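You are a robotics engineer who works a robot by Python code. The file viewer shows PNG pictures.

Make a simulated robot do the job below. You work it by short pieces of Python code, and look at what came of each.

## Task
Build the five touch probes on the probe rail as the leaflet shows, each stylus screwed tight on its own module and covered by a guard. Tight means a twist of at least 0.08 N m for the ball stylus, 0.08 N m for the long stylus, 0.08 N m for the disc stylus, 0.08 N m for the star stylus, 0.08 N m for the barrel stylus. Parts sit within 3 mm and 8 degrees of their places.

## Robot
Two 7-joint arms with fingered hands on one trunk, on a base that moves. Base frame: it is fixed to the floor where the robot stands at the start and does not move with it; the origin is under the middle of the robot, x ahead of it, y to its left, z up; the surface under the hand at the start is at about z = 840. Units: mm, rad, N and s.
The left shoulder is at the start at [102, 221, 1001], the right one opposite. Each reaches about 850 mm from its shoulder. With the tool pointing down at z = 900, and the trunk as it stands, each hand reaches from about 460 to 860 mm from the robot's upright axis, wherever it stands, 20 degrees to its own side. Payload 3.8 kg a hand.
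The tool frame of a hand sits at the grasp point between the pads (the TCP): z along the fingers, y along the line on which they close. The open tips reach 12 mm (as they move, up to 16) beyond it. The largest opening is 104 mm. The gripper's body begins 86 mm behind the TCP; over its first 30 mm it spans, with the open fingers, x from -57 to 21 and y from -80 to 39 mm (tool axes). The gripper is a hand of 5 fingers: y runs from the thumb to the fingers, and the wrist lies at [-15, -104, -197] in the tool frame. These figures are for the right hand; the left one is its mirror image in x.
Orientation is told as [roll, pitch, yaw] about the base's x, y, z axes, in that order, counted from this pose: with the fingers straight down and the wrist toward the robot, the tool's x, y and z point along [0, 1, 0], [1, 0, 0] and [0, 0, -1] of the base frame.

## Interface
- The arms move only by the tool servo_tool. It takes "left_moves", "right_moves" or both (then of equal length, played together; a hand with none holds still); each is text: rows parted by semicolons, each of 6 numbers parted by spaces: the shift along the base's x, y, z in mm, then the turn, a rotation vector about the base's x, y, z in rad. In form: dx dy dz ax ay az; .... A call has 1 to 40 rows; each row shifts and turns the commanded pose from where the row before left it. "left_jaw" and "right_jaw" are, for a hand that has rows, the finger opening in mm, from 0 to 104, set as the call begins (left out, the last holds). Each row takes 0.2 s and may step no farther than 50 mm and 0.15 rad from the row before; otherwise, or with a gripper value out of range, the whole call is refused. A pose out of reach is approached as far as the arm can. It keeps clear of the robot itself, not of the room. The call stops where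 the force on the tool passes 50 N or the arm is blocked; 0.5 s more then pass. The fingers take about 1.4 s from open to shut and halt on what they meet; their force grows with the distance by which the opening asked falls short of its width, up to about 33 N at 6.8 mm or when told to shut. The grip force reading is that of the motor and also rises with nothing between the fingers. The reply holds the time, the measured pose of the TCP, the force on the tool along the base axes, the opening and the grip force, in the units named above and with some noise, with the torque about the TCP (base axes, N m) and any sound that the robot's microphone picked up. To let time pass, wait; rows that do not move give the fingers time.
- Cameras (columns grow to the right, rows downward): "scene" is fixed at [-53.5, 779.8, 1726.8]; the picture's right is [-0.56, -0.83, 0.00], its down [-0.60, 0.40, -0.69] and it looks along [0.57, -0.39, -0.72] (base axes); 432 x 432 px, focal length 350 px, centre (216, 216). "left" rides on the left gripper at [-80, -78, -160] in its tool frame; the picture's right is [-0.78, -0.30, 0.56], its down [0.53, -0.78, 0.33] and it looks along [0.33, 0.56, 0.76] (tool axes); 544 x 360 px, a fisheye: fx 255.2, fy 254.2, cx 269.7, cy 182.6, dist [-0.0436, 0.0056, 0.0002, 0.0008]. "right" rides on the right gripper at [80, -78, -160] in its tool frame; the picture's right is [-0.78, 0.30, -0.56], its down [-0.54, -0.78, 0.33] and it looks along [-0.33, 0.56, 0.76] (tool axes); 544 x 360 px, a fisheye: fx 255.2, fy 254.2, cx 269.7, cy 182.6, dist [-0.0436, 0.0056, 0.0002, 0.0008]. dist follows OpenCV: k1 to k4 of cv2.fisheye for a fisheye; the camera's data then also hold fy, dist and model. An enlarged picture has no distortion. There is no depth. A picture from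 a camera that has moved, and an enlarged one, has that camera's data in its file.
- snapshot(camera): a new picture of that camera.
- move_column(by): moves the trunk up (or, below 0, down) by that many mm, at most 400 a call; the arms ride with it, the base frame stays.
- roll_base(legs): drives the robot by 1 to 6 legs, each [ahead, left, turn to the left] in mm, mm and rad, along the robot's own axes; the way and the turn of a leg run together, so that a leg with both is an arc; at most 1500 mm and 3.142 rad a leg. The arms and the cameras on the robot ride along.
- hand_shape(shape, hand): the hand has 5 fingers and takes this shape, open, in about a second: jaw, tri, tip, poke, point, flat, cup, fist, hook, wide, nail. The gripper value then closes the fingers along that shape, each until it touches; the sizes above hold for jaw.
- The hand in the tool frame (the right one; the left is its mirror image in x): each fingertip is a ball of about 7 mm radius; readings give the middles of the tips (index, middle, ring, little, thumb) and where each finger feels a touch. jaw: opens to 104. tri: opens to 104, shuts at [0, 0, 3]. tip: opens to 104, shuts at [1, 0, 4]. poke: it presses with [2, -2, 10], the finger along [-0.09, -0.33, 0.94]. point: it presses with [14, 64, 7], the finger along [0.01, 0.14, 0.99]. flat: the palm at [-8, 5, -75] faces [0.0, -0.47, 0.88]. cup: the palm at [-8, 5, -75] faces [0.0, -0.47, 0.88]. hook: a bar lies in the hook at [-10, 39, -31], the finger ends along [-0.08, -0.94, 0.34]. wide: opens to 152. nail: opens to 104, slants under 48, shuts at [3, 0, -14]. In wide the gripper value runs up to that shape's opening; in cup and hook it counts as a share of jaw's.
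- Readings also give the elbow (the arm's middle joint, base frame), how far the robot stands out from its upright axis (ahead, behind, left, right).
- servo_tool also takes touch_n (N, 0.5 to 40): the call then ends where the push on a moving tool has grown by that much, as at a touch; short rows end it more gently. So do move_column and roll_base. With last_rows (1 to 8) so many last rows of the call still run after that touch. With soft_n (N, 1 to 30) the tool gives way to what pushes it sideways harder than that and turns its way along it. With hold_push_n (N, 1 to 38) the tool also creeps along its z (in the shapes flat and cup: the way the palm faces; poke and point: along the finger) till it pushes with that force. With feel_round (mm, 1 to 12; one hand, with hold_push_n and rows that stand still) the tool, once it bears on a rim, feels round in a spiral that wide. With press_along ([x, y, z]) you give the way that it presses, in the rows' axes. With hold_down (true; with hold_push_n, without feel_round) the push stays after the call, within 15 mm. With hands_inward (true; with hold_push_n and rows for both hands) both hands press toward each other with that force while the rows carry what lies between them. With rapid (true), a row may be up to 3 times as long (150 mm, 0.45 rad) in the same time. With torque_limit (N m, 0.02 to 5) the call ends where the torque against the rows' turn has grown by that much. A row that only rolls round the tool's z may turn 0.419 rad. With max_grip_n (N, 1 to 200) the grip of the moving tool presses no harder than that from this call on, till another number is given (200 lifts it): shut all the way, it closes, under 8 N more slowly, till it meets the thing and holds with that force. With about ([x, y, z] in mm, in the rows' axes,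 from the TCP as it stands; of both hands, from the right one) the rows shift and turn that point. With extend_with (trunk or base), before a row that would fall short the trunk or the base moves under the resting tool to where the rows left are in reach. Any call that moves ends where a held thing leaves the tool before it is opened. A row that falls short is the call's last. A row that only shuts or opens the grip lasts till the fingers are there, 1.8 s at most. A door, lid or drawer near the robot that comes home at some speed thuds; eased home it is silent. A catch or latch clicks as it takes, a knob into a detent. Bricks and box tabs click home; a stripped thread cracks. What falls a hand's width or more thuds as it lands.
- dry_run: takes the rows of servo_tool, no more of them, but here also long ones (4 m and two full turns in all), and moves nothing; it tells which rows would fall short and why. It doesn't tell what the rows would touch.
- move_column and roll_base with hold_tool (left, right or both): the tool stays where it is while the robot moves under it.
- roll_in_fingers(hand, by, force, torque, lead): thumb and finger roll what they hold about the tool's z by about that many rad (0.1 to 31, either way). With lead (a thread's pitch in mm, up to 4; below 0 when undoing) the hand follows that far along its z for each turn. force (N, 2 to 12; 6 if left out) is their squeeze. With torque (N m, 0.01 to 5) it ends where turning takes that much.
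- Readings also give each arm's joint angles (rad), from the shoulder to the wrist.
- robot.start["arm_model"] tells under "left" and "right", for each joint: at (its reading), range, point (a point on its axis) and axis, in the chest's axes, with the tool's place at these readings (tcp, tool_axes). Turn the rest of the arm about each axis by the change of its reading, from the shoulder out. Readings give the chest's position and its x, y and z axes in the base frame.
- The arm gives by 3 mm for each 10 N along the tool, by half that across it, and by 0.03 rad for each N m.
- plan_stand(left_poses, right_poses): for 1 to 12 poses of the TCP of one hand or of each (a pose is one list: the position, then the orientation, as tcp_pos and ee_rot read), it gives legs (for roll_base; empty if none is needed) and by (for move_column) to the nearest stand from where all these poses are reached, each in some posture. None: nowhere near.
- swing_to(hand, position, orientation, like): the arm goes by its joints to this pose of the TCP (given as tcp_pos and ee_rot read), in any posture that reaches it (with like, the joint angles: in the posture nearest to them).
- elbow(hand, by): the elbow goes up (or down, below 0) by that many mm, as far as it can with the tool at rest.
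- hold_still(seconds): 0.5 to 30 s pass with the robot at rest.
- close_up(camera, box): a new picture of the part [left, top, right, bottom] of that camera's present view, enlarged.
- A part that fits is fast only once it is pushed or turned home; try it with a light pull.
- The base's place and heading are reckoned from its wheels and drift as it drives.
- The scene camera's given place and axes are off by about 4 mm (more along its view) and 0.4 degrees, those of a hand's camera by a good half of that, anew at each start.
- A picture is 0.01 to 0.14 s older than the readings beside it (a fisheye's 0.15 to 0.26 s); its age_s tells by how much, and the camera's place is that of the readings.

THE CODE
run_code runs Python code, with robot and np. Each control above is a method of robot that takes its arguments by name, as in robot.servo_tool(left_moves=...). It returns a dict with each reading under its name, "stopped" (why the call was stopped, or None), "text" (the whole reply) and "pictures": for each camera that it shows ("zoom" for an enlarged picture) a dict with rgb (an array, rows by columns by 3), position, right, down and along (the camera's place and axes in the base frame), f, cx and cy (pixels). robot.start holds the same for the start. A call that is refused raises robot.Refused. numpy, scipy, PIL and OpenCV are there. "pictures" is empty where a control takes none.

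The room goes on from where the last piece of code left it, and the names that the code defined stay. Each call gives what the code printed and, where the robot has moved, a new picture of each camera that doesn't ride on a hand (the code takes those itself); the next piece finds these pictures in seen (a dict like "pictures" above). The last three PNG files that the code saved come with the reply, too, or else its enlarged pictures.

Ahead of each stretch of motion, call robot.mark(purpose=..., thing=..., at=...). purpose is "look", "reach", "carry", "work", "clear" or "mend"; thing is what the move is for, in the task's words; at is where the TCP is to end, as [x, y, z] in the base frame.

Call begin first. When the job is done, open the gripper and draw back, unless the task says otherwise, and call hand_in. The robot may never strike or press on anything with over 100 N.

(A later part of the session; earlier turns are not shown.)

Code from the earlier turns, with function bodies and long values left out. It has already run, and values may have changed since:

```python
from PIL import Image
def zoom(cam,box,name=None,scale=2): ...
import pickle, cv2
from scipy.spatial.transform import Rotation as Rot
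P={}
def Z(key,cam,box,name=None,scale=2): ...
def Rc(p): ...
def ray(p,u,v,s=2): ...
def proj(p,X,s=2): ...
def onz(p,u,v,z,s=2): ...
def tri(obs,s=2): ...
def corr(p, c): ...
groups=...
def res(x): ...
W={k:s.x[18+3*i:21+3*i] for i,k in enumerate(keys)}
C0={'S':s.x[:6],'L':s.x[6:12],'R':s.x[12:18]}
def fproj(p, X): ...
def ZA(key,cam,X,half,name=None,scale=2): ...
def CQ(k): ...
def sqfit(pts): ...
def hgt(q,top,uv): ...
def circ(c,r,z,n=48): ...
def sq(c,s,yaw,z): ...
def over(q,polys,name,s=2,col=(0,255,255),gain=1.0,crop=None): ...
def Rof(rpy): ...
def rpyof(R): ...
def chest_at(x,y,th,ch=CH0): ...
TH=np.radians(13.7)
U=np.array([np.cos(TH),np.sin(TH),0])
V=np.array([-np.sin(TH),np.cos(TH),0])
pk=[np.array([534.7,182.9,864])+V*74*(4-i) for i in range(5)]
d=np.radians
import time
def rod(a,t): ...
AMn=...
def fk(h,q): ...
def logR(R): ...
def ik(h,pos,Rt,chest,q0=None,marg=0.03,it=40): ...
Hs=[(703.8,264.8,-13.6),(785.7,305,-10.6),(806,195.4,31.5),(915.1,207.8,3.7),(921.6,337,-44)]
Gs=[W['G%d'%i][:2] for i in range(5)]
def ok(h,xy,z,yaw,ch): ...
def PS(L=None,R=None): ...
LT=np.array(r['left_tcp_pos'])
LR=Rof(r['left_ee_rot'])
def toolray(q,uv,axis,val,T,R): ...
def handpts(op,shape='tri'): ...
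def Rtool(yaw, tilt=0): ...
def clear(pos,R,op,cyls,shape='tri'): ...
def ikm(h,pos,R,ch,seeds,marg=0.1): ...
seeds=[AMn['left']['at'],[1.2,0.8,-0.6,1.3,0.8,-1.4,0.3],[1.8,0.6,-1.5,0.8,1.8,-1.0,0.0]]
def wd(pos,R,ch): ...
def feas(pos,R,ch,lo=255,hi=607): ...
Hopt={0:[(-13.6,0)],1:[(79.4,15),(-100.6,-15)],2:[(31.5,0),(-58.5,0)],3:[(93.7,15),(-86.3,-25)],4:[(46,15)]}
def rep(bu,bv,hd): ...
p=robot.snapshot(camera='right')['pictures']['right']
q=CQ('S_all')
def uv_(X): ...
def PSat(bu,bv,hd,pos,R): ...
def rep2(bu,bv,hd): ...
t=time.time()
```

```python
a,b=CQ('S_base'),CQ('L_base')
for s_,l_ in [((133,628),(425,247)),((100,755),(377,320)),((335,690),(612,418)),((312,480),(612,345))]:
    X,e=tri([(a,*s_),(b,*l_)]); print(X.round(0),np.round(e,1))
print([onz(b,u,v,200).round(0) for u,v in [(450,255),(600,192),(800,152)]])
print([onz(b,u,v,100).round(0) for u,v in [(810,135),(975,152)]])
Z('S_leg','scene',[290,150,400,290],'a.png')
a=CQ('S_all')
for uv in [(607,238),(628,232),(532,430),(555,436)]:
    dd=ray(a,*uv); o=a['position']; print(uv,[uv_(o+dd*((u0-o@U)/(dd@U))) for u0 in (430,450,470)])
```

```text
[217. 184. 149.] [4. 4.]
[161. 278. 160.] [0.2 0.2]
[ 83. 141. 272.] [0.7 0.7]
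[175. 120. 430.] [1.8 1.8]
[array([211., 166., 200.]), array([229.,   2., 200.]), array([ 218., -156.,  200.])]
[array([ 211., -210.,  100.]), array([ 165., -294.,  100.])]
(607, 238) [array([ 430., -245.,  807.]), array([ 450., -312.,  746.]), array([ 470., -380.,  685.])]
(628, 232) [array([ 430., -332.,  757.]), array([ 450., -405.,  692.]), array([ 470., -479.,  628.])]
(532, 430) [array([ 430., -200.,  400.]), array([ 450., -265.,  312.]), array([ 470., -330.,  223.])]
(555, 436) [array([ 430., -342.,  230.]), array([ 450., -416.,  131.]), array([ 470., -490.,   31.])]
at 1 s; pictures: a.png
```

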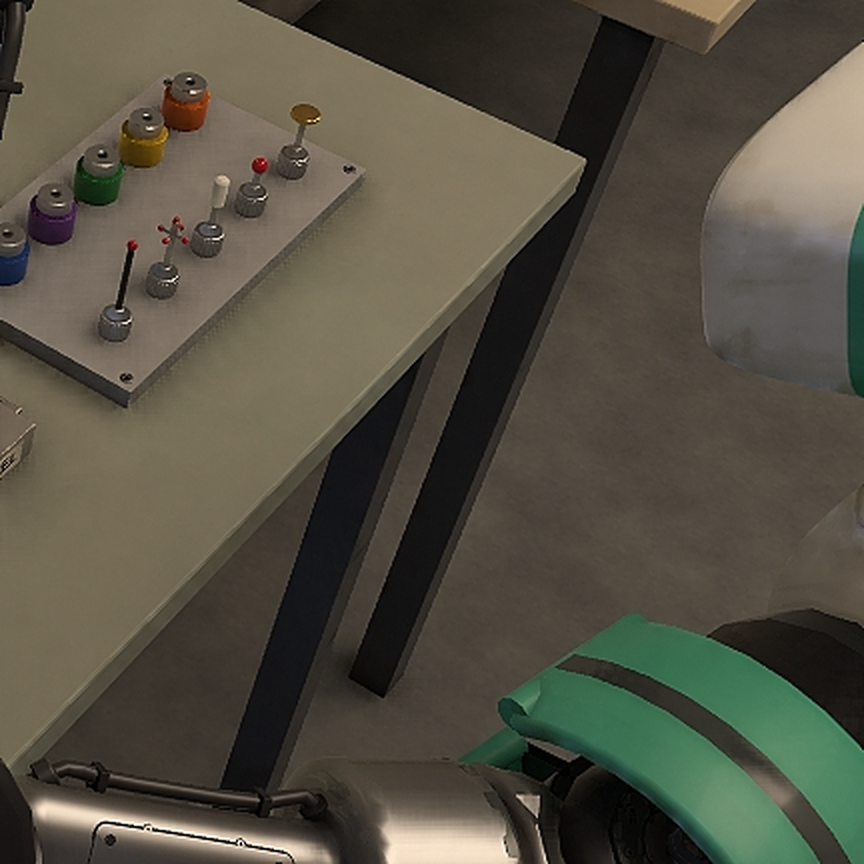

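```python
src='''
from scipy.ndimage import map_coordinates, gaussian_filter
PAR=dict(rail_pitch=74.,pock=37.,rail_w=66.,rail_l=370.,hold=35.,hold_h=27.,hole=17.,col_r=14.2,col_h=18.,nose_r=10.7,nose_h=28.,kn_r=9.,kn_h=14.,cap_r=15.,cap_h=4.,g_h=90.,g_r=14.,st_w=150.,st_l=270.)
def setpose(n,x,y,z,yaw=0.):
    PAR.update({n+'.x':float(x),n+'.y':float(y),n+'.z':float(z),n+'.a':float(yaw),n+'.tx':0.,n+'.ty':0.})
def opose(n,G):
    z=G[ZLINK[n]] if n in ZLINK else G[n+'.z']
    R=rod(np.array([1.,0,0]),G[n+'.tx'])@rod(np.array([0,1.,0]),G[n+'.ty'])@rod(np.array([0,0,1.]),G[n+'.a'])
    return np.array([G[n+'.x'],G[n+'.y'],z]),R
ZLINK={}; KIND={}
def seg(a,b,step=2.,m=1.5,n=8):
    s=np.linspace(0.1,0.9,n)[:,None]; a=np.array(a,float); b=np.array(b,float)
    return np.c_[a*(1-s)+b*s,np.tile((b-a)/np.linalg.norm(b-a),(n,1))]
def sqe(cx,cy,wx,wy,z,n=8):
    c=[(cx-wx/2,cy-wy/2,z),(cx+wx/2,cy-wy/2,z),(cx+wx/2,cy+wy/2,z),(cx-wx/2,cy+wy/2,z)]
    return [seg(c[i],c[(i+1)%4],n=n) for i in range(4)]
def arc(r,z,a0,a1,n):
    a=np.linspace(a0,a1,n); return np.c_[r*np.cos(a),r*np.sin(a),np.full(n,z),-np.sin(a),np.cos(a),np.zeros(n)]
def sides(r,z0,z1,az,n=6):
    return [seg((r*np.cos(az+s),r*np.sin(az+s),z0),(r*np.cos(az+s),r*np.sin(az+s),z1),n=n) for s in (-1.5,1.5)]
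def sides2(r,z0,z1,c,n=6):
    az=np.arctan2(c[1],c[0]); s0=np.arccos(min(0.99,r/np.hypot(c[0],c[1])))
    return [seg((r*np.cos(az+s),r*np.sin(az+s),z0),(r*np.cos(az+s),r*np.sin(az+s),z1),n=n) for s in (-s0,s0)]
def edges(kind,G,c):
    # c: camera position in the object frame (frozen)
    az=np.arctan2(c[1],c[0]); E=[]
    if kind=='rail':
        for i in range(5): E+=sqe(0,(2-i)*G['rail_pitch'],G['pock'],G['pock'],0)
        o=sqe(0,0,G['rail_w'],G['rail_l'],0,40); E+=[o[0][::5],o[1],o[2][::5],o[3]]
    elif kind=='railo':
        o=sqe(0,0,G['rail_w'],G['rail_l'],0,60); E+=[o[0][::5],o[1],o[2][::5],o[3]]
    elif kind=='stand':
        E+=sqe(0,0,G['st_w'],G['st_l'],0,30)
    elif kind in('holder','holdtop'):
        w=G['hold']; h=G['hold_h']; vis=[c[1]<-18,c[0]>18,c[1]>18,c[0]<-18]
        top=sqe(0,0,w,w,h,10); bot=sqe(0,0,w,w,0,10); E+=top+sqe(0,0,G['hole'],G['hole'],h,6)
        if kind=='holder':
            cs=[(-1,-1),(1,-1),(1,1),(-1,1)]
            for i in range(4):
                if vis[i]: E.append(bot[i])
                if vis[i]!=vis[i-1]: E.append(seg((cs[i][0]*w/2,cs[i][1]*w/2,0),(cs[i][0]*w/2,cs[i][1]*w/2,h),n=6))
    elif kind=='module':
        E+=[arc(G['col_r']-0.2,0,az-1.35,az+1.35,24),arc(G['nose_r']-0.3,G['nose_h'],az+1.9,az+2*np.pi-1.9,20)]
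        E+=sides2(G['col_r'],1,G['col_h']-1,c,8)+[arc(G['col_r']-0.2,G['col_h'],az+1.6,az+2.0,4),arc(G['col_r']-0.2,G['col_h'],az-1.6,az-2.0,4),arc(G['nose_r'],G['col_h'],az-1.3,az+1.3,20)]
    elif kind=='cap':
        E+=[arc(G['cap_r']-0.3,G['g_h'],az+1.75,az+2*np.pi-1.75,24),arc(G['cap_r']-0.2,G['g_h']-G['cap_h'],az-1.35,az+1.35,24)]
    elif kind=='guard':
        E+=[arc(G['cap_r']-0.3,G['g_h'],az+1.75,az+2*np.pi-1.75,24),arc(G['cap_r']-0.2,G['g_h']-G['cap_h'],az-1.35,az+1.35,24),arc(G['g_r'],0,az-1.4,az+1.4,24)]+sides2(G['g_r'],0,G['g_h']-10,c,16)
    elif kind=='knurl':
        E+=[arc(G['kn_r']-0.3,0.3,az-1.35,az+1.35,20),arc(G['kn_r']-0.3,G['kn_h'],az+1.7,az+2.6,7),arc(G['kn_r']-0.3,G['kn_h'],az-1.7,az-2.6,7)]+sides2(G['kn_r'],1,G['kn_h']-1,c,8)
    return np.vstack(E)
for c_ in 'SLR':
    for i_ in range(6): PAR[c_+str(i_)]=float(C0[c_][i_])
def drift(G,k):
    if k==0: return np.eye(3),np.zeros(3)
    R=rod(np.array([1.,0,0]),G['D%d.tx'%k])@rod(np.array([0,1.,0]),G['D%d.ty'%k])@rod(np.array([0,0,1.]),G['D%d.a'%k]); c=np.array([650.,200,870])
    return R,c-R@c+[G['D%d.x'%k],G['D%d.y'%k],G['D%d.z'%k]]   # world = R@reported+t
def vcam(key,G):
    p=P[key]; cid=p.get('cid',key[0]); R=p['_R'] if '_R' in p else p.setdefault('_R',Rc(p))
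    c=np.array([G[cid+str(i)] for i in range(6)]); pos=p['position']+R@c[3:]; R=R@cv2.Rodrigues(c[:3])[0]
    if cid!='S':
        D,t=drift(G,p.get('stand',0)); pos=D@pos+t; R=D@R
    return pos,R
def VC(key,G=None):
    pos,R=vcam(key,G or PAR); q=dict(P[key]); q['position']=pos; q['right'],q['down'],q['along']=R.T; return q
def pj(key,G,X,cam=None):
    pos,R=cam or vcam(key,G); p=P[key]; c=(X-pos)@R; z=np.maximum(c[:,2],1)
    return np.c_[c[:,0]/z*p['f']+p['cx'],c[:,1]/z*p['f']+p['cy']]
def prep(p):
    if '_im' not in p: p['_im']=gaussian_filter((np.asarray(p['rgb'])/255.)**0.6*255,(0.7,0.7,0))
    return p['_im']
def search(key,uv,t,rng,thr=1.2):
    im=prep(P[key]); n=np.c_[-t[:,1],t[:,0]]; s=np.arange(-rng-1,rng+1.01,0.5)
    pts=uv[:,None,None,:]+s[None,:,None,None]*n[:,None,None,:]+np.array([-2,-1,0,1,2.])[None,None,:,None]*t[:,None,None,:]-0.5
    pr=np.stack([map_coordinates(im[...,k],[pts[...,1],pts[...,0]],order=1,mode='nearest').mean(2) for k in range(3)],-1)
    g=np.linalg.norm(pr[:,2:]-pr[:,:-2],axis=2); ss=s[1:-1]
    gw=g*np.exp(-0.5*(ss/(rng*0.8))**2); j=gw[:,1:-1].argmax(1)+1; i=np.arange(len(j))
    a,b,c=g[i,j-1],g[i,j],g[i,j+1]; off=np.clip(0.5*(a-c)/np.minimum(a-2*b+c,-1e-6),-1,1)*0.5
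    h,w=im.shape[:2]; good=(b>thr)&(b>=a*0.97)&(b>=c*0.97)&(uv[:,0]>4)&(uv[:,0]<w-4)&(uv[:,1]>4)&(uv[:,1]<h-4)
    return uv+(ss[j]+off)[:,None]*n,n,good,b
def handmask(key,X,G):
    p=P[key]
    if 'hand' not in p: return np.ones(len(X),bool)
    T,R,op,shape=p['hand']; D,t=drift(G,p.get('stand',0)); h=handpts(op,shape); C=(h[:,:3]@R.T+T)@D.T+t
    pos,_=vcam(key,G); dd=X-pos; L=np.linalg.norm(dd,axis=1); dd=dd/L[:,None]; s=np.clip((C-pos)@dd.T,0,L[None,:])
    dist=np.linalg.norm(C[:,None,:]-pos-s[...,None]*dd[None],axis=2)-h[:,3:4]
    return dist.min(0)>1.5
OCC={}
def occmask(key,X,G,me):
    pos,_=vcam(key,G); ok=np.ones(len(X),bool)
    for n,(x,y,z0,z1,r) in P[key].get('occ',{}).items():
        if n==me: continue
        for z in np.linspace(z0,z1,10):
            s=(z-pos[2])/(X[:,2]-pos[2]); Y=pos+(X-pos)*s[:,None]
            ok&=~((s<1)&(np.hypot(Y[:,0]-x,Y[:,1]-y)<r))
    return ok
def fit(views,free,rngs=(8,4,2.5),verbose=True,sig=0.5):
    """views: {key:[(obj,kind),...]}, free: {name:(prior value or None, sd)}"""
    names=list(free); pv=np.array([PAR[n] if free[n][0] is None else free[n][0] for n in names]); sd=np.array([free[n][1] for n in names])
    for rng in rngs:
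        M=[]
        for key,obs in views.items():
            cam=vcam(key,PAR)
            for o,kind in obs:
                T,R=opose(o,PAR); c=(cam[0]-T)@R; E=edges(kind,PAR,c); X=E[:,:3]@R.T+T
                uv=pj(key,PAR,X,cam); t=pj(key,PAR,X+0.1*E[:,3:]@R.T,cam)-uv; t/=np.linalg.norm(t,axis=1)[:,None]+1e-12
                m,n,good,b=search(key,uv,t,rng); good&=handmask(key,X,PAR)&occmask(key,X,PAR,o)&((X-cam[0])@cam[1][:,2]>20)
                if good.sum()>3: M.append((key,o,kind,c,good,m[good],n[good],np.minimum(1,b[good]/4)**.5,E))
        dimfree=any('.' not in n and n[0] not in 'SLR' and not n.startswith('z') for n in names)
        def raw(G):
            r=[]; cams={}; ops={}
            for key,o,kind,c,good,m,n,w,E in M:
                if key not in cams: cams[key]=vcam(key,G)
                if o not in ops: ops[o]=opose(o,G)
                T,R=ops[o]; E2=edges(kind,G,c) if dimfree and G['_dim'] else E
                r.append(((pj(key,G,E2[good,:3]@R.T+T,cams[key])-m)*n).sum(1)*w/sig)
            return np.concatenate(r)
        for it in range(3):
            G=dict(PAR); G['_dim']=True
            if dimfree: M=[m[:8]+(edges(m[2],PAR,m[3]),) for m in M]
            G['_dim']=False; r0=raw(G); J=np.zeros((len(r0),len(names)))
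            for k,nm in enumerate(names):
                e=min(sd[k],1.)*1e-3; G[nm]+=e; G['_dim']=('.' not in nm and nm[0] not in 'SLRz'); J[:,k]=(raw(G)-r0)/e; G[nm]-=e
            x=np.array([PAR[n] for n in names]); dx=np.zeros(len(x)); cs=max(1.2,rng/3)
            for _ in range(8):
                w=1/(1+((r0+J@dx)/cs)**2)*0.3
                Hh=J.T@(J*w[:,None])+np.diag(1/sd**2); dx=-np.linalg.solve(Hh,J.T@(w*r0)+(x-pv)/sd**2)
            for k,nm in enumerate(names): PAR[nm]+=dx[k]
    s=np.sqrt(np.diag(np.linalg.inv(Hh))); rr=(r0+J@dx)*sig
    global LASTM; LASTM=M
    if verbose:
        i=0; st={}
        for m in M: st.setdefault(m[0],[]).extend(rr[i:i+len(m[5])]); i+=len(m[5])
        print('views',{k:(len(v),round(float(np.median(np.abs(v))),2)) for k,v in st.items()})
        print('  '.join('%s=%.*f(%.*f)'%(n,2 if not ang(n) else 3,PAR[n]*(57.296 if ang(n) else 1),2,s[k]*(57.296 if ang(n) else 1)) for k,n in enumerate(names)))
    return dict(zip(names,s))
def ang(n): return n.endswith(('.a','.tx','.ty')) or (len(n)==2 and n[1] in '012')
def show(key,obs,name,s=2,gain=1.4,extra=[]):
    q=VC(key); im=np.asarray(Image.fromarray(np.asarray(q['rgb']).astype('uint8')).resize((q['rgb'].shape[1]*s,q['rgb'].shape[0]*s),Image.LANCZOS))
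    im=(255*(im/255.)**(1/gain)).astype('uint8').copy()
    for o,kind in obs:
        T,R=opose(o,PAR); X=edges(kind,PAR,(q['position']-T)@R)[:,:3]@R.T+T; ok=handmask(key,X,PAR)&occmask(key,X,PAR,o)
        for (u,v),k in zip(pj(key,PAR,X)*s-0.5,ok):
            if abs(u)<5000 and abs(v)<5000: cv2.circle(im,(int(u*16),int(v*16)),20,(0,255,255) if k else (255,0,255),-1,cv2.LINE_AA,4)
    for pl in extra:
        uv=pj(key,PAR,pl)*s-0.5; cv2.polylines(im,[(uv*16).round().astype(np.int32)],False,(255,255,0),1,cv2.LINE_AA,4)
    Image.fromarray(im).save(name)
def fr(o,keys='xya',sd=5.,sa=0.1):
    return {o+'.'+k:(None,sa if k in('a','tx','ty') else sd) for k in (keys if not isinstance(keys,str) else list(keys))}
def camfree(c):
    s=[.007]*3+[4,4,7] if c=='S' else [.0045]*3+[2.3,2.3,3]
    return {c+str(i):(0.,s[i]) for i in range(6)}
'''
exec(src)
setpose('rail',*pk[2],TH)
sc=np.mean([W[k] for k in groups[0]],0); setpose('stand',*sc,TH); PAR['st_w']=150;PAR['st_l']=270
PAR['ztray']=845.5; PAR['zstand']=855.; ZLINK['stand']='zstand'
for i,H in enumerate(Hs): setpose('H%d'%i,H[0],H[1],845.5,d(H[2])); ZLINK['H%d'%i]='ztray'; setpose('G%d'%i,*Gs[i],845.5); ZLINK['G%d'%i]='ztray'
MODS=['green','orange','blue','yellow','purple']; STY=['ball','long','disc','star','barrel']
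for k in MODS+STY: setpose(k,W[k][0],W[k][1],855,TH); ZLINK[k]='zstand'
PAR['nose_h']=29.; PAR['col_h']=19.; PAR['g_h']=89.5
q=CQ('L_rail'); print([ (onz(q,u,v,864)-pk[2])@np.c_[U,V] for u,v in [(648,45),(815,159),(71,764)]])
q=CQ('R_stand'); print([ (onz(q,u,v,855)-sc)@np.c_[U,V] for u,v in [(349,205),(1046,467),(977,802),(129,608)]])
show('L_rail',[('rail','rail')],'a.png'); show('R_stand',[('stand','stand')]+[(k,'module') for k in MODS]+[(k,'knurl') for k in STY],'b.png')
show('L_tray',[('H%d'%i,'holder') for i in range(5)]+[('G%d'%i,'guard') for i in range(5)],'c.png')
```

```text
[array([  33.48595014, -189.90562562]), array([ -34.01926808, -189.47550418]), array([-33.40408231, 190.61755576])]
[array([ 74.32961164, 134.21546868]), array([  75.04329037, -135.44569649]), array([ -73.20845929, -134.41814277]), array([-75.17536464, 134.4216409 ])]
at 1 s; pictures: a.png, b.png, c.png
```

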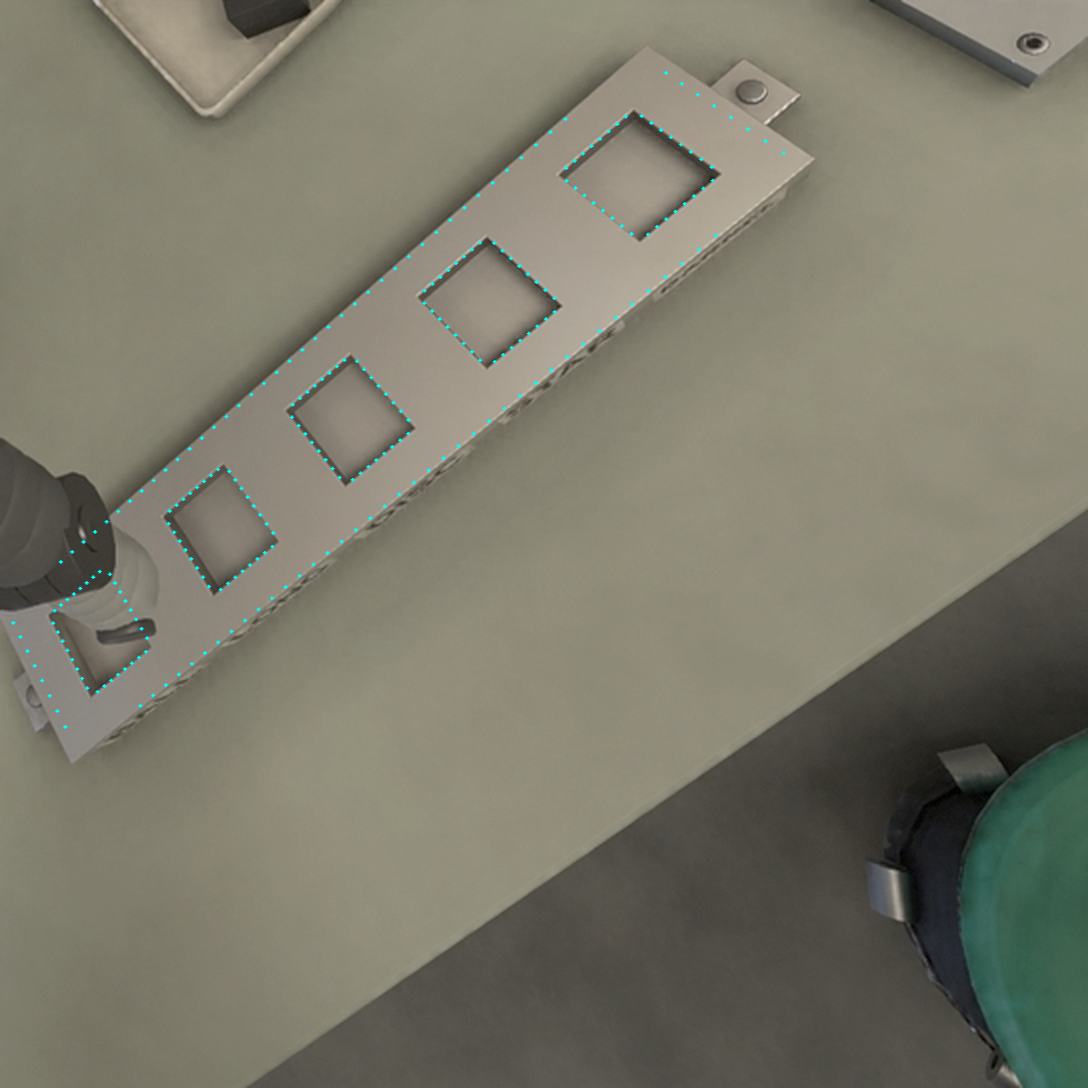

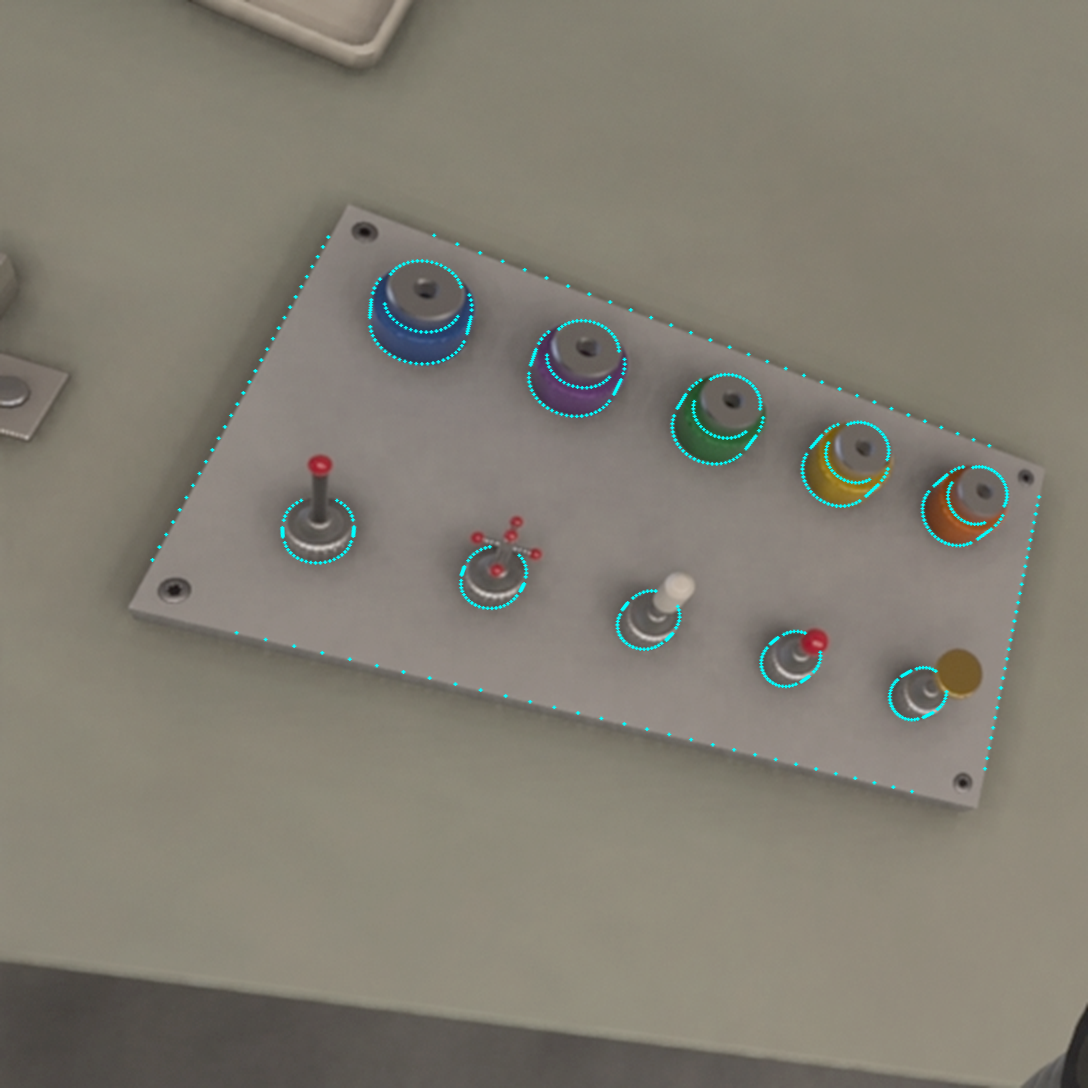

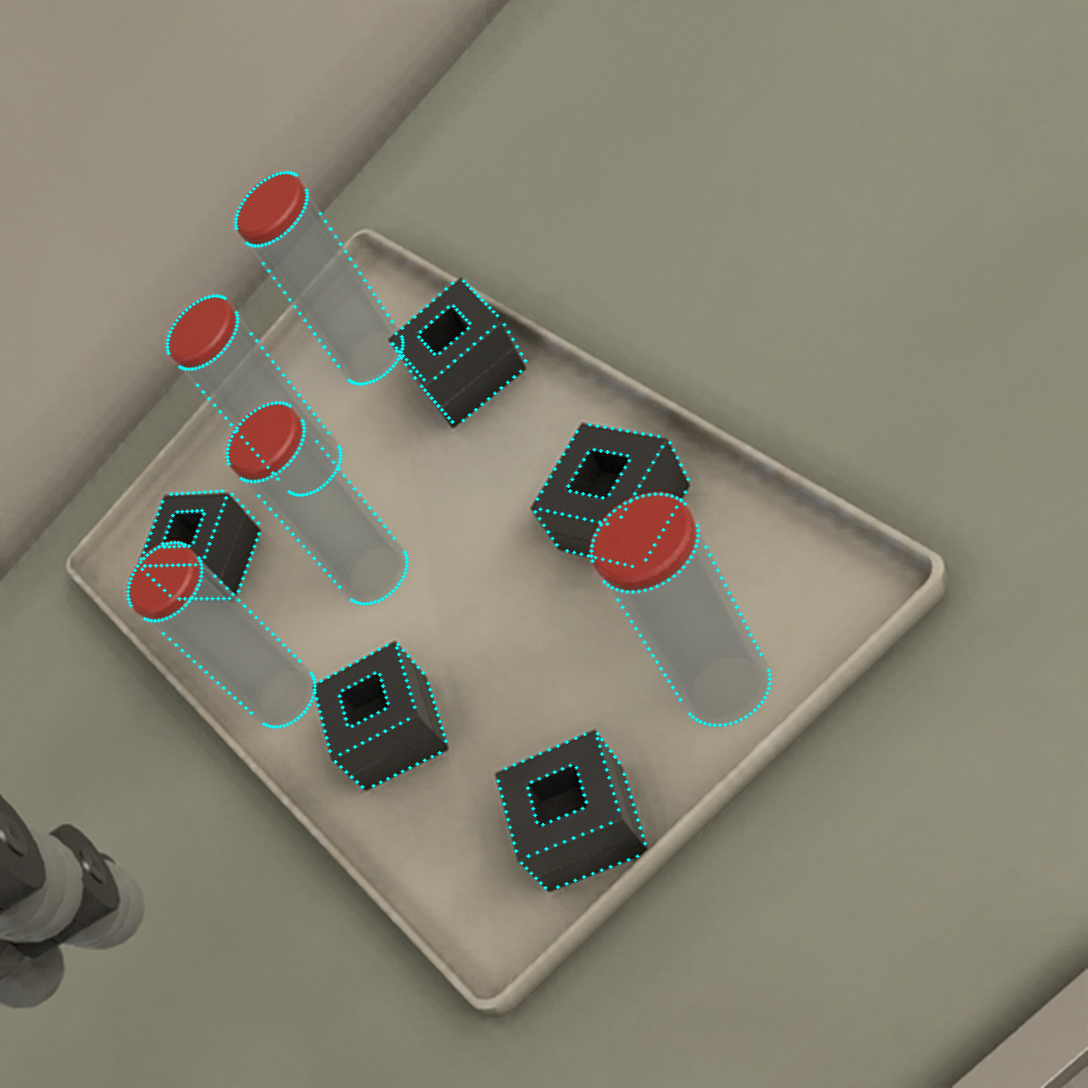

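```python
PAR['rail_w']=67;PAR['rail_l']=380
HO=[('H%d'%i,'holder') for i in range(5)]; GO=[('G%d'%i,'guard') for i in range(5)]; SO=[('stand','stand')]+[(k,'module') for k in MODS]+[(k,'knurl') for k in STY]; RO=[('rail','rail')]
gocc={'G%d'%i:(Gs[i][0],Gs[i][1],846,935,16.5) for i in range(5)}
for k in ['L_tray','L_h01','S_tray','R_tray']: P[k]['occ']=dict(gocc)
P['L_rail']['hand']=(LT,LR,104,'tri')
V0={'L_tray':HO+GO,'L_h01':HO+GO,'S_tray':HO+GO,'R_tray':HO+GO+RO,'L_rail':RO,'R_rail':RO+HO[:1],'S_rail':RO,'R_stand':SO,'S_stand':SO,'L_stand':SO,'R_mod':SO,'S_mod':SO}
FREE={}
for c in 'SLR': FREE.update(camfree(c))
FREE.update(fr('rail','xyza')); FREE.update(fr('stand','xya')); FREE['ztray']=(None,5); FREE['zstand']=(None,5)
for i in range(5): FREE.update(fr('H%d'%i)); FREE.update(fr('G%d'%i,'xy'))
for k in MODS+STY: FREE.update(fr(k,'xy'))
DIMS={k:(None,1.) for k in ['rail_pitch','pock','rail_w','rail_l','hold','hold_h','hole','col_r','col_h','nose_r','nose_h','kn_r','kn_h','cap_r','cap_h','g_h','g_r','st_w','st_l']}
t=time.time(); _=fit(V0,{**FREE,**DIMS},rngs=(4,2.5,2)); print(time.time()-t)
show('R_mod',SO,'a.png'); show('S_mod',SO,'b.png')
```

```text
views {'L_tray': (847, 0.12), 'L_h01': (439, 0.17), 'S_tray': (890, 0.11), 'R_tray': (838, 0.24), 'L_rail': (218, 0.1), 'R_rail': (194, 0.16), 'S_rail': (204, 0.08), 'R_stand': (623, 0.14), 'S_stand': (744, 0.11), 'L_stand': (677, 0.12), 'R_mod': (298, 0.3), 'S_mod': (511, 0.15)}
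S0=0.484(0.03)  S1=-0.089(0.08)  S2=0.086(0.09)  S3=-0.61(2.10)  S4=0.00(1.41)  S5=-5.30(2.21)  L0=0.065(0.07)  L1=0.016(0.05)  L2=0.081(0.09)  L3=1.03(1.16)  L4=-0.62(1.01)  L5=-4.44(1.38)  R0=-0.011(0.07)  R1=-0.098(0.06)  R2=0.044(0.09)  R3=-1.38(1.21)  R4=-0.56(1.03)  R5=3.11(1.43)  rail.x=499.47(1.00)  rail.y=326.83(0.96)  rail.z=864.25(1.59)  rail.a=13.658(0.12)  stand.x=610.80(0.98)  stand.y=-47.03(0.93)  stand.a=13.620(0.12)  ztray=845.20(1.62)  zstand=854.75(1.60)  H0.x=703.73(0.95)  H0.y=264.97(0.94)  H0.a=-13.267(0.24)  G0.x=719.82(0.92)  G0.y=202.47(0.93)  H1.x=785.64(1.00)  H1.y=305.20(1.01)  H1.a=-10.444(0.28)  G1.x=835.42(1.06)  G1.y=337.18(1.07)  H2.x=806.37(0.96)  H2.y=195.79(0.99)  H2.a=30.601(0.34)  G2.x=859.37(1.03)  G2.y=281.40(1.06)  H3.x=915.23(1.05)  H3.y=208.41(1.10)  H3.a=1.240(0.44)  G3.x=932.36(1.10)  G3.y=281.21(1.15)  H4.x=921.73(1.12)  H4.y=338.02(1.16)  H4.a=-45.620(0.60)  G4.x=962.78(1.10)  G4.y=235.24(1.17)  green.x=649.80(0.97)  green.y=-37.66(0.93)  orange.x=673.43(1.07)  orange.y=-134.81(1.00)  blue.x=626.23(0.92)  blue.y=59.36(0.89)  yellow.x=661.56(1.01)  yellow.y=-86.18(0.96)  purple.x=637.99(0.94)  purple.y=10.87(0.91)  ball.x=583.86(1.03)  ball.y=-104.78(0.97)  long.x=548.38(0.93)  long.y=40.76(0.90)  disc.x=595.61(1.08)  disc.y=-153.36(1.01)  star.x=560.22(0.95)  star.y=-7.73(0.91)  barrel.x=571.98(0.99)  barrel.y=-56.19(0.94)  rail_pitch=73.94(0.13)  pock=37.16(0.09)  rail_w=67.90(0.15)  rail_l=379.51(0.64)  hold=35.65(0.08)  hold_h=26.97(0.10)  hole=16.64(0.08)  col_r=14.12(0.03)  col_h=20.58(0.10)  nose_r=10.65(0.05)  nose_h=29.41(0.10)  kn_r=9.02(0.03)  kn_h=14.44(0.12)  cap_r=14.60(0.08)  cap_h=4.45(0.20)  g_h=90.32(0.20)  g_r=14.32(0.04)  st_w=149.91(0.26)  st_l=269.64(0.46)
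13.946840763092041
at 1 s; pictures: a.png, b.png
```

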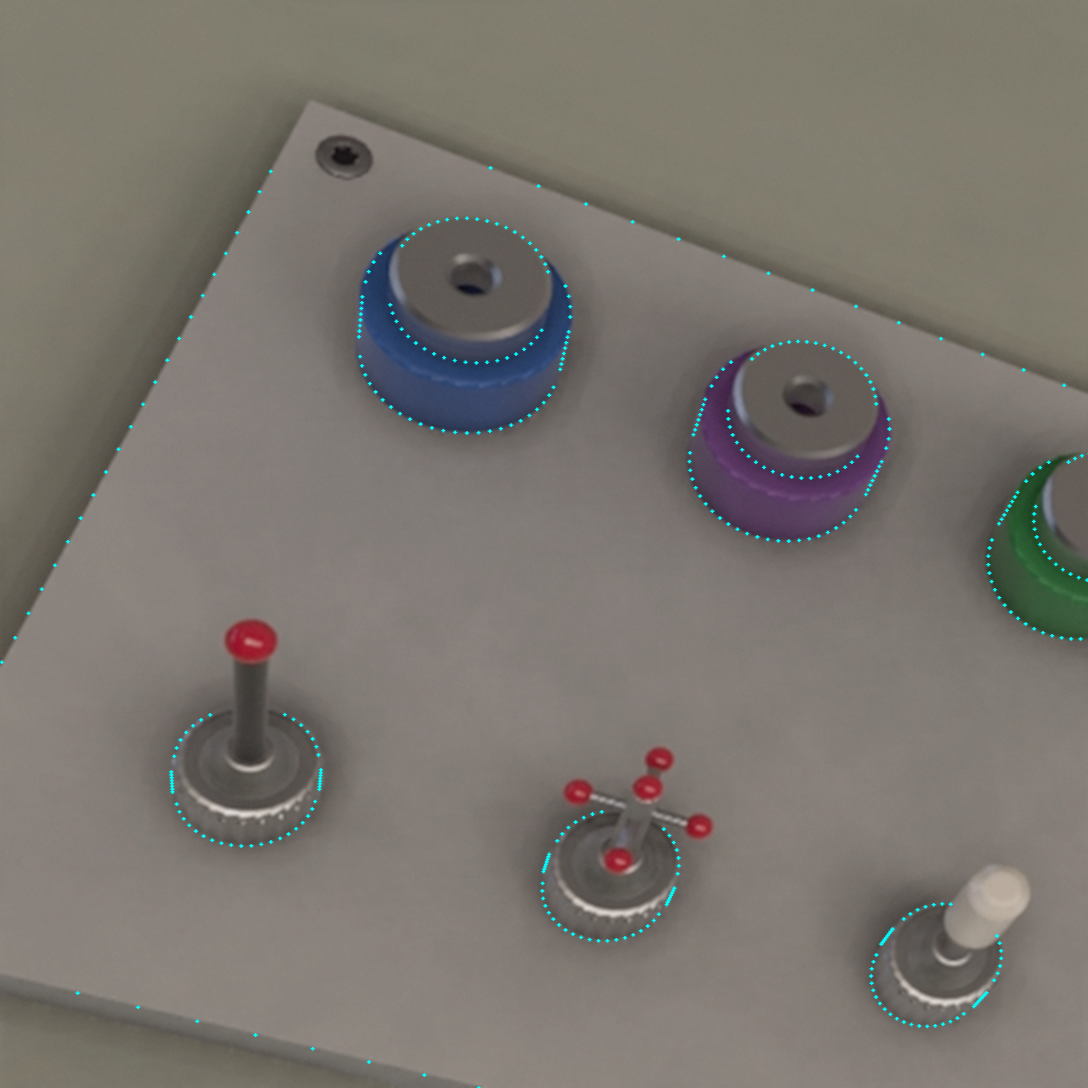

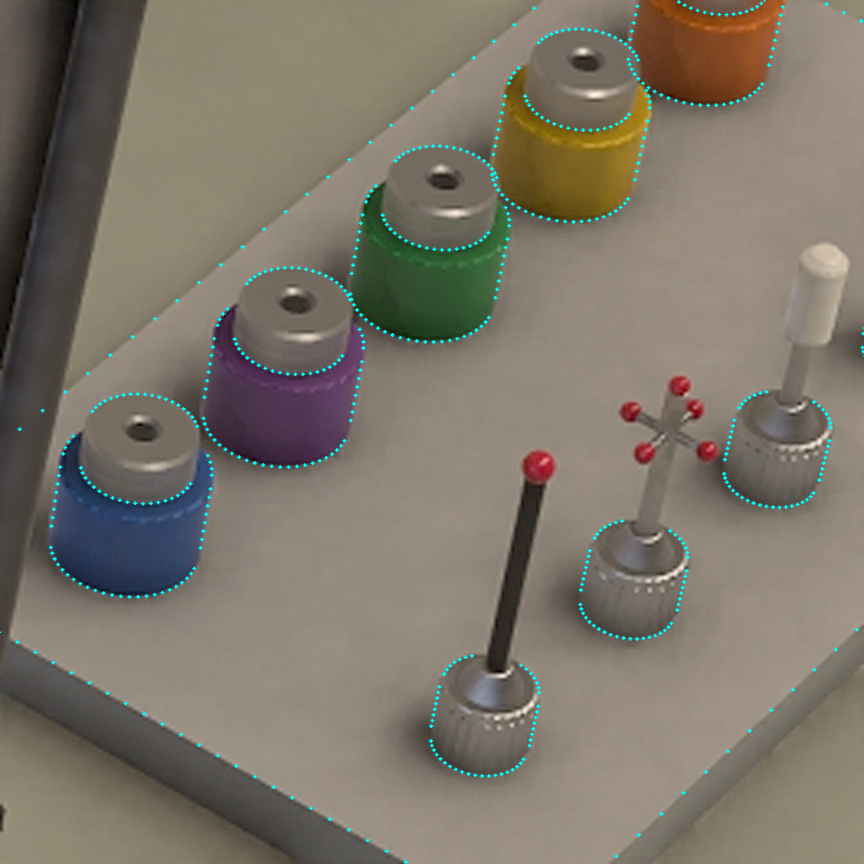

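```python
def brief(r,h='left'):
    print('t',r['time'],'stop',r['stopped'],'| pos',r[h+'_tcp_pos'],'rot',np.degrees(r[h+'_ee_rot']).round(1),'F',r[h+'_ft_force'],'T',r[h+'_ft_torque'],'gap',r[h+'_finger_gap'],'grip',r[h+'_grasp_force'])
    known=('time','left_','right_','trunk travel','robot x','stands out','chest ')
    ex=[l for l in r['text'].split('\n') if not l.startswith(known) or (l.startswith(h) and l.split(':')[0] not in [h+s for s in ('_tcp_pos','_ee_rot','_ft_force','_ft_torque','_finger_gap','_grasp_force','_shape','_fingertips','_joint angles','_elbow')])]
    if ex: print('   ',ex)
    print('    tips',r[h+'_fingertips'][:2],r[h+'_fingertips'][4],'q',np.round(r[h+'_joint angles'],2),'chest',r['chest position'])
robot.mark(purpose='reach',thing='holder',at=[715,157,1134])
r=robot.roll_base(legs=[[212,-159,0]]); print(r['text']); last=r
```

```text
time: 3.8
left_tcp_pos: [719.0, 158.0, 1132.3]
left_ee_rot: [0.0, 0.002, -0.001]
left_ft_force: [-0.2, -0.3, -0.2]
left_ft_torque: [0.03, 0.01, -0.01]
left_finger_gap: 102.0
left_grasp_force: 0.1
left_shape: tri
left_fingertips: [[-7.3, 58.0, 2.9], [8.8, 59.4, 3.7], [25.3, -7.1, -54.5], [36.3, -9.1, -62.1], [0.4, -60.2, 2.2]]
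left_joint angles: [2.129, 1.021, -0.784, 1.686, 1.389, -2.011, 0.539]
left_elbow: [475.7, 303.7, 1061.6]
right_tcp_pos: [719.1, -278.7, 1169.8]
right_ee_rot: [-0.001, 0.002, -0.001]
right_ft_force: [0.3, -0.7, 0.0]
right_ft_torque: [0.06, -0.02, 0.02]
right_finger_gap: 103.6
right_grasp_force: 0.0
right_shape: jaw
right_fingertips: [[5.9, 57.7, 2.9], [-10.3, 58.9, 3.2], [-28.0, 58.3, -0.4], [-43.3, 57.1, -18.8], [0.0, -59.2, 2.2]]
right_joint angles: [2.409, 0.579, -1.052, 1.574, -1.696, 2.011, -2.206]
right_elbow: [533.0, -517.9, 1137.6]
trunk travel left (down, up): [-100.0, 356.0]
robot x, y, heading: [214.7, -153.0, 0.003]
stands out: [581.0, 370.0, 535.0, 439.0]
chest position: [278.8, -158.7, 1013.7]
chest axes: [[0.9457, 0.0005, -0.3252], [-0.0004, 1.0, 0.0003], [0.3252, -0.0002, 0.9457]]
at 4 s; pictures: scene
```

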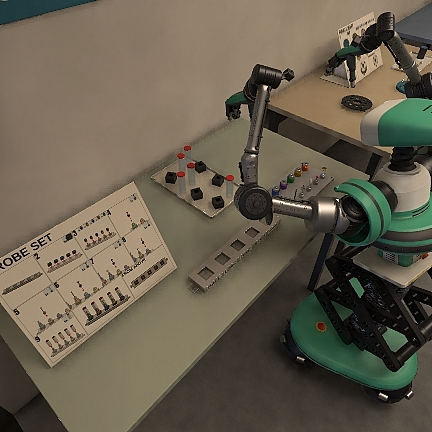

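```python
STAND=1
def newstand(k):
    for s_ in ('x','y','z','a','tx','ty'): PAR['D%d.%s'%(k,s_)]=0.
newstand(1)
def toRep(X,R=None):
    D,t=drift(PAR,STAND); X=D.T@(np.array(X,float)-t)
    return X if R is None else (X,D.T@R)
def toW(X,R=None):
    D,t=drift(PAR,STAND); X=D@np.array(X,float)+t
    return X if R is None else (X,D@R)
def shot(key,cam,pts,pad=8,name=None,minhalf=30):
    """enlarged picture that holds the world points pts"""
    rr=robot.snapshot(camera=cam); p=rr['pictures'][cam]; pts=np.atleast_2d(pts)
    uv=fproj(p,np.array([toRep(x) for x in pts]) if cam!='scene' else pts); h,w=p['rgb'].shape[:2]
    lo=uv.min(0)-pad; hi=uv.max(0)+pad; c=(lo+hi)/2; hf=np.maximum((hi-lo)/2,minhalf if cam!='scene' else 18)
    lo=np.maximum(c-hf,0); hi=np.minimum(c+hf,[w,h])
    q=Z(key,cam,[lo[0],lo[1],hi[0],hi[1]],name); q['stand']=STAND; q['cid']={'left':'L','right':'R','scene':'S'}[cam]
    if cam!='right': q['hand']=(np.array(last['left_tcp_pos']),Rof(last['left_ee_rot']),last['left_finger_gap']+2,last['left_shape'])
    q['occ']=dict(CUROCC); return q
CUROCC=dict(gocc)
def OP(n): return opose(n,PAR)[0]
def PK(i,z=0):
    T,R=opose('rail',PAR); return T+R@[0,(2-i)*PAR['rail_pitch'],z]
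def box(c,r,z0,z1): return [np.array(c)+[a*r,b*r,z] for a in(-1,1) for b in (-1,1) for z in (z0,z1)]
p=robot.snapshot(camera='left')['pictures']['left']; Image.fromarray(p['rgb']).resize((1088,720),Image.LANCZOS).save('a.png')
shot('L1_far','left',box(OP('H3'),20,0,27)+box(OP('H2'),20,0,27)+box(OP('G4'),15,0,90))
shot('L1_stand','left',box(OP('blue'),15,0,30)+box(OP('green'),15,0,30))
show('L1_far',HO+GO,'b.png'); show('L1_stand',SO,'c.png')
print(P['L1_far']['f'],P['L1_stand']['f'])
```

```text
1221.5 629.9
at 4 s; pictures: a.png, b.png, c.png
```

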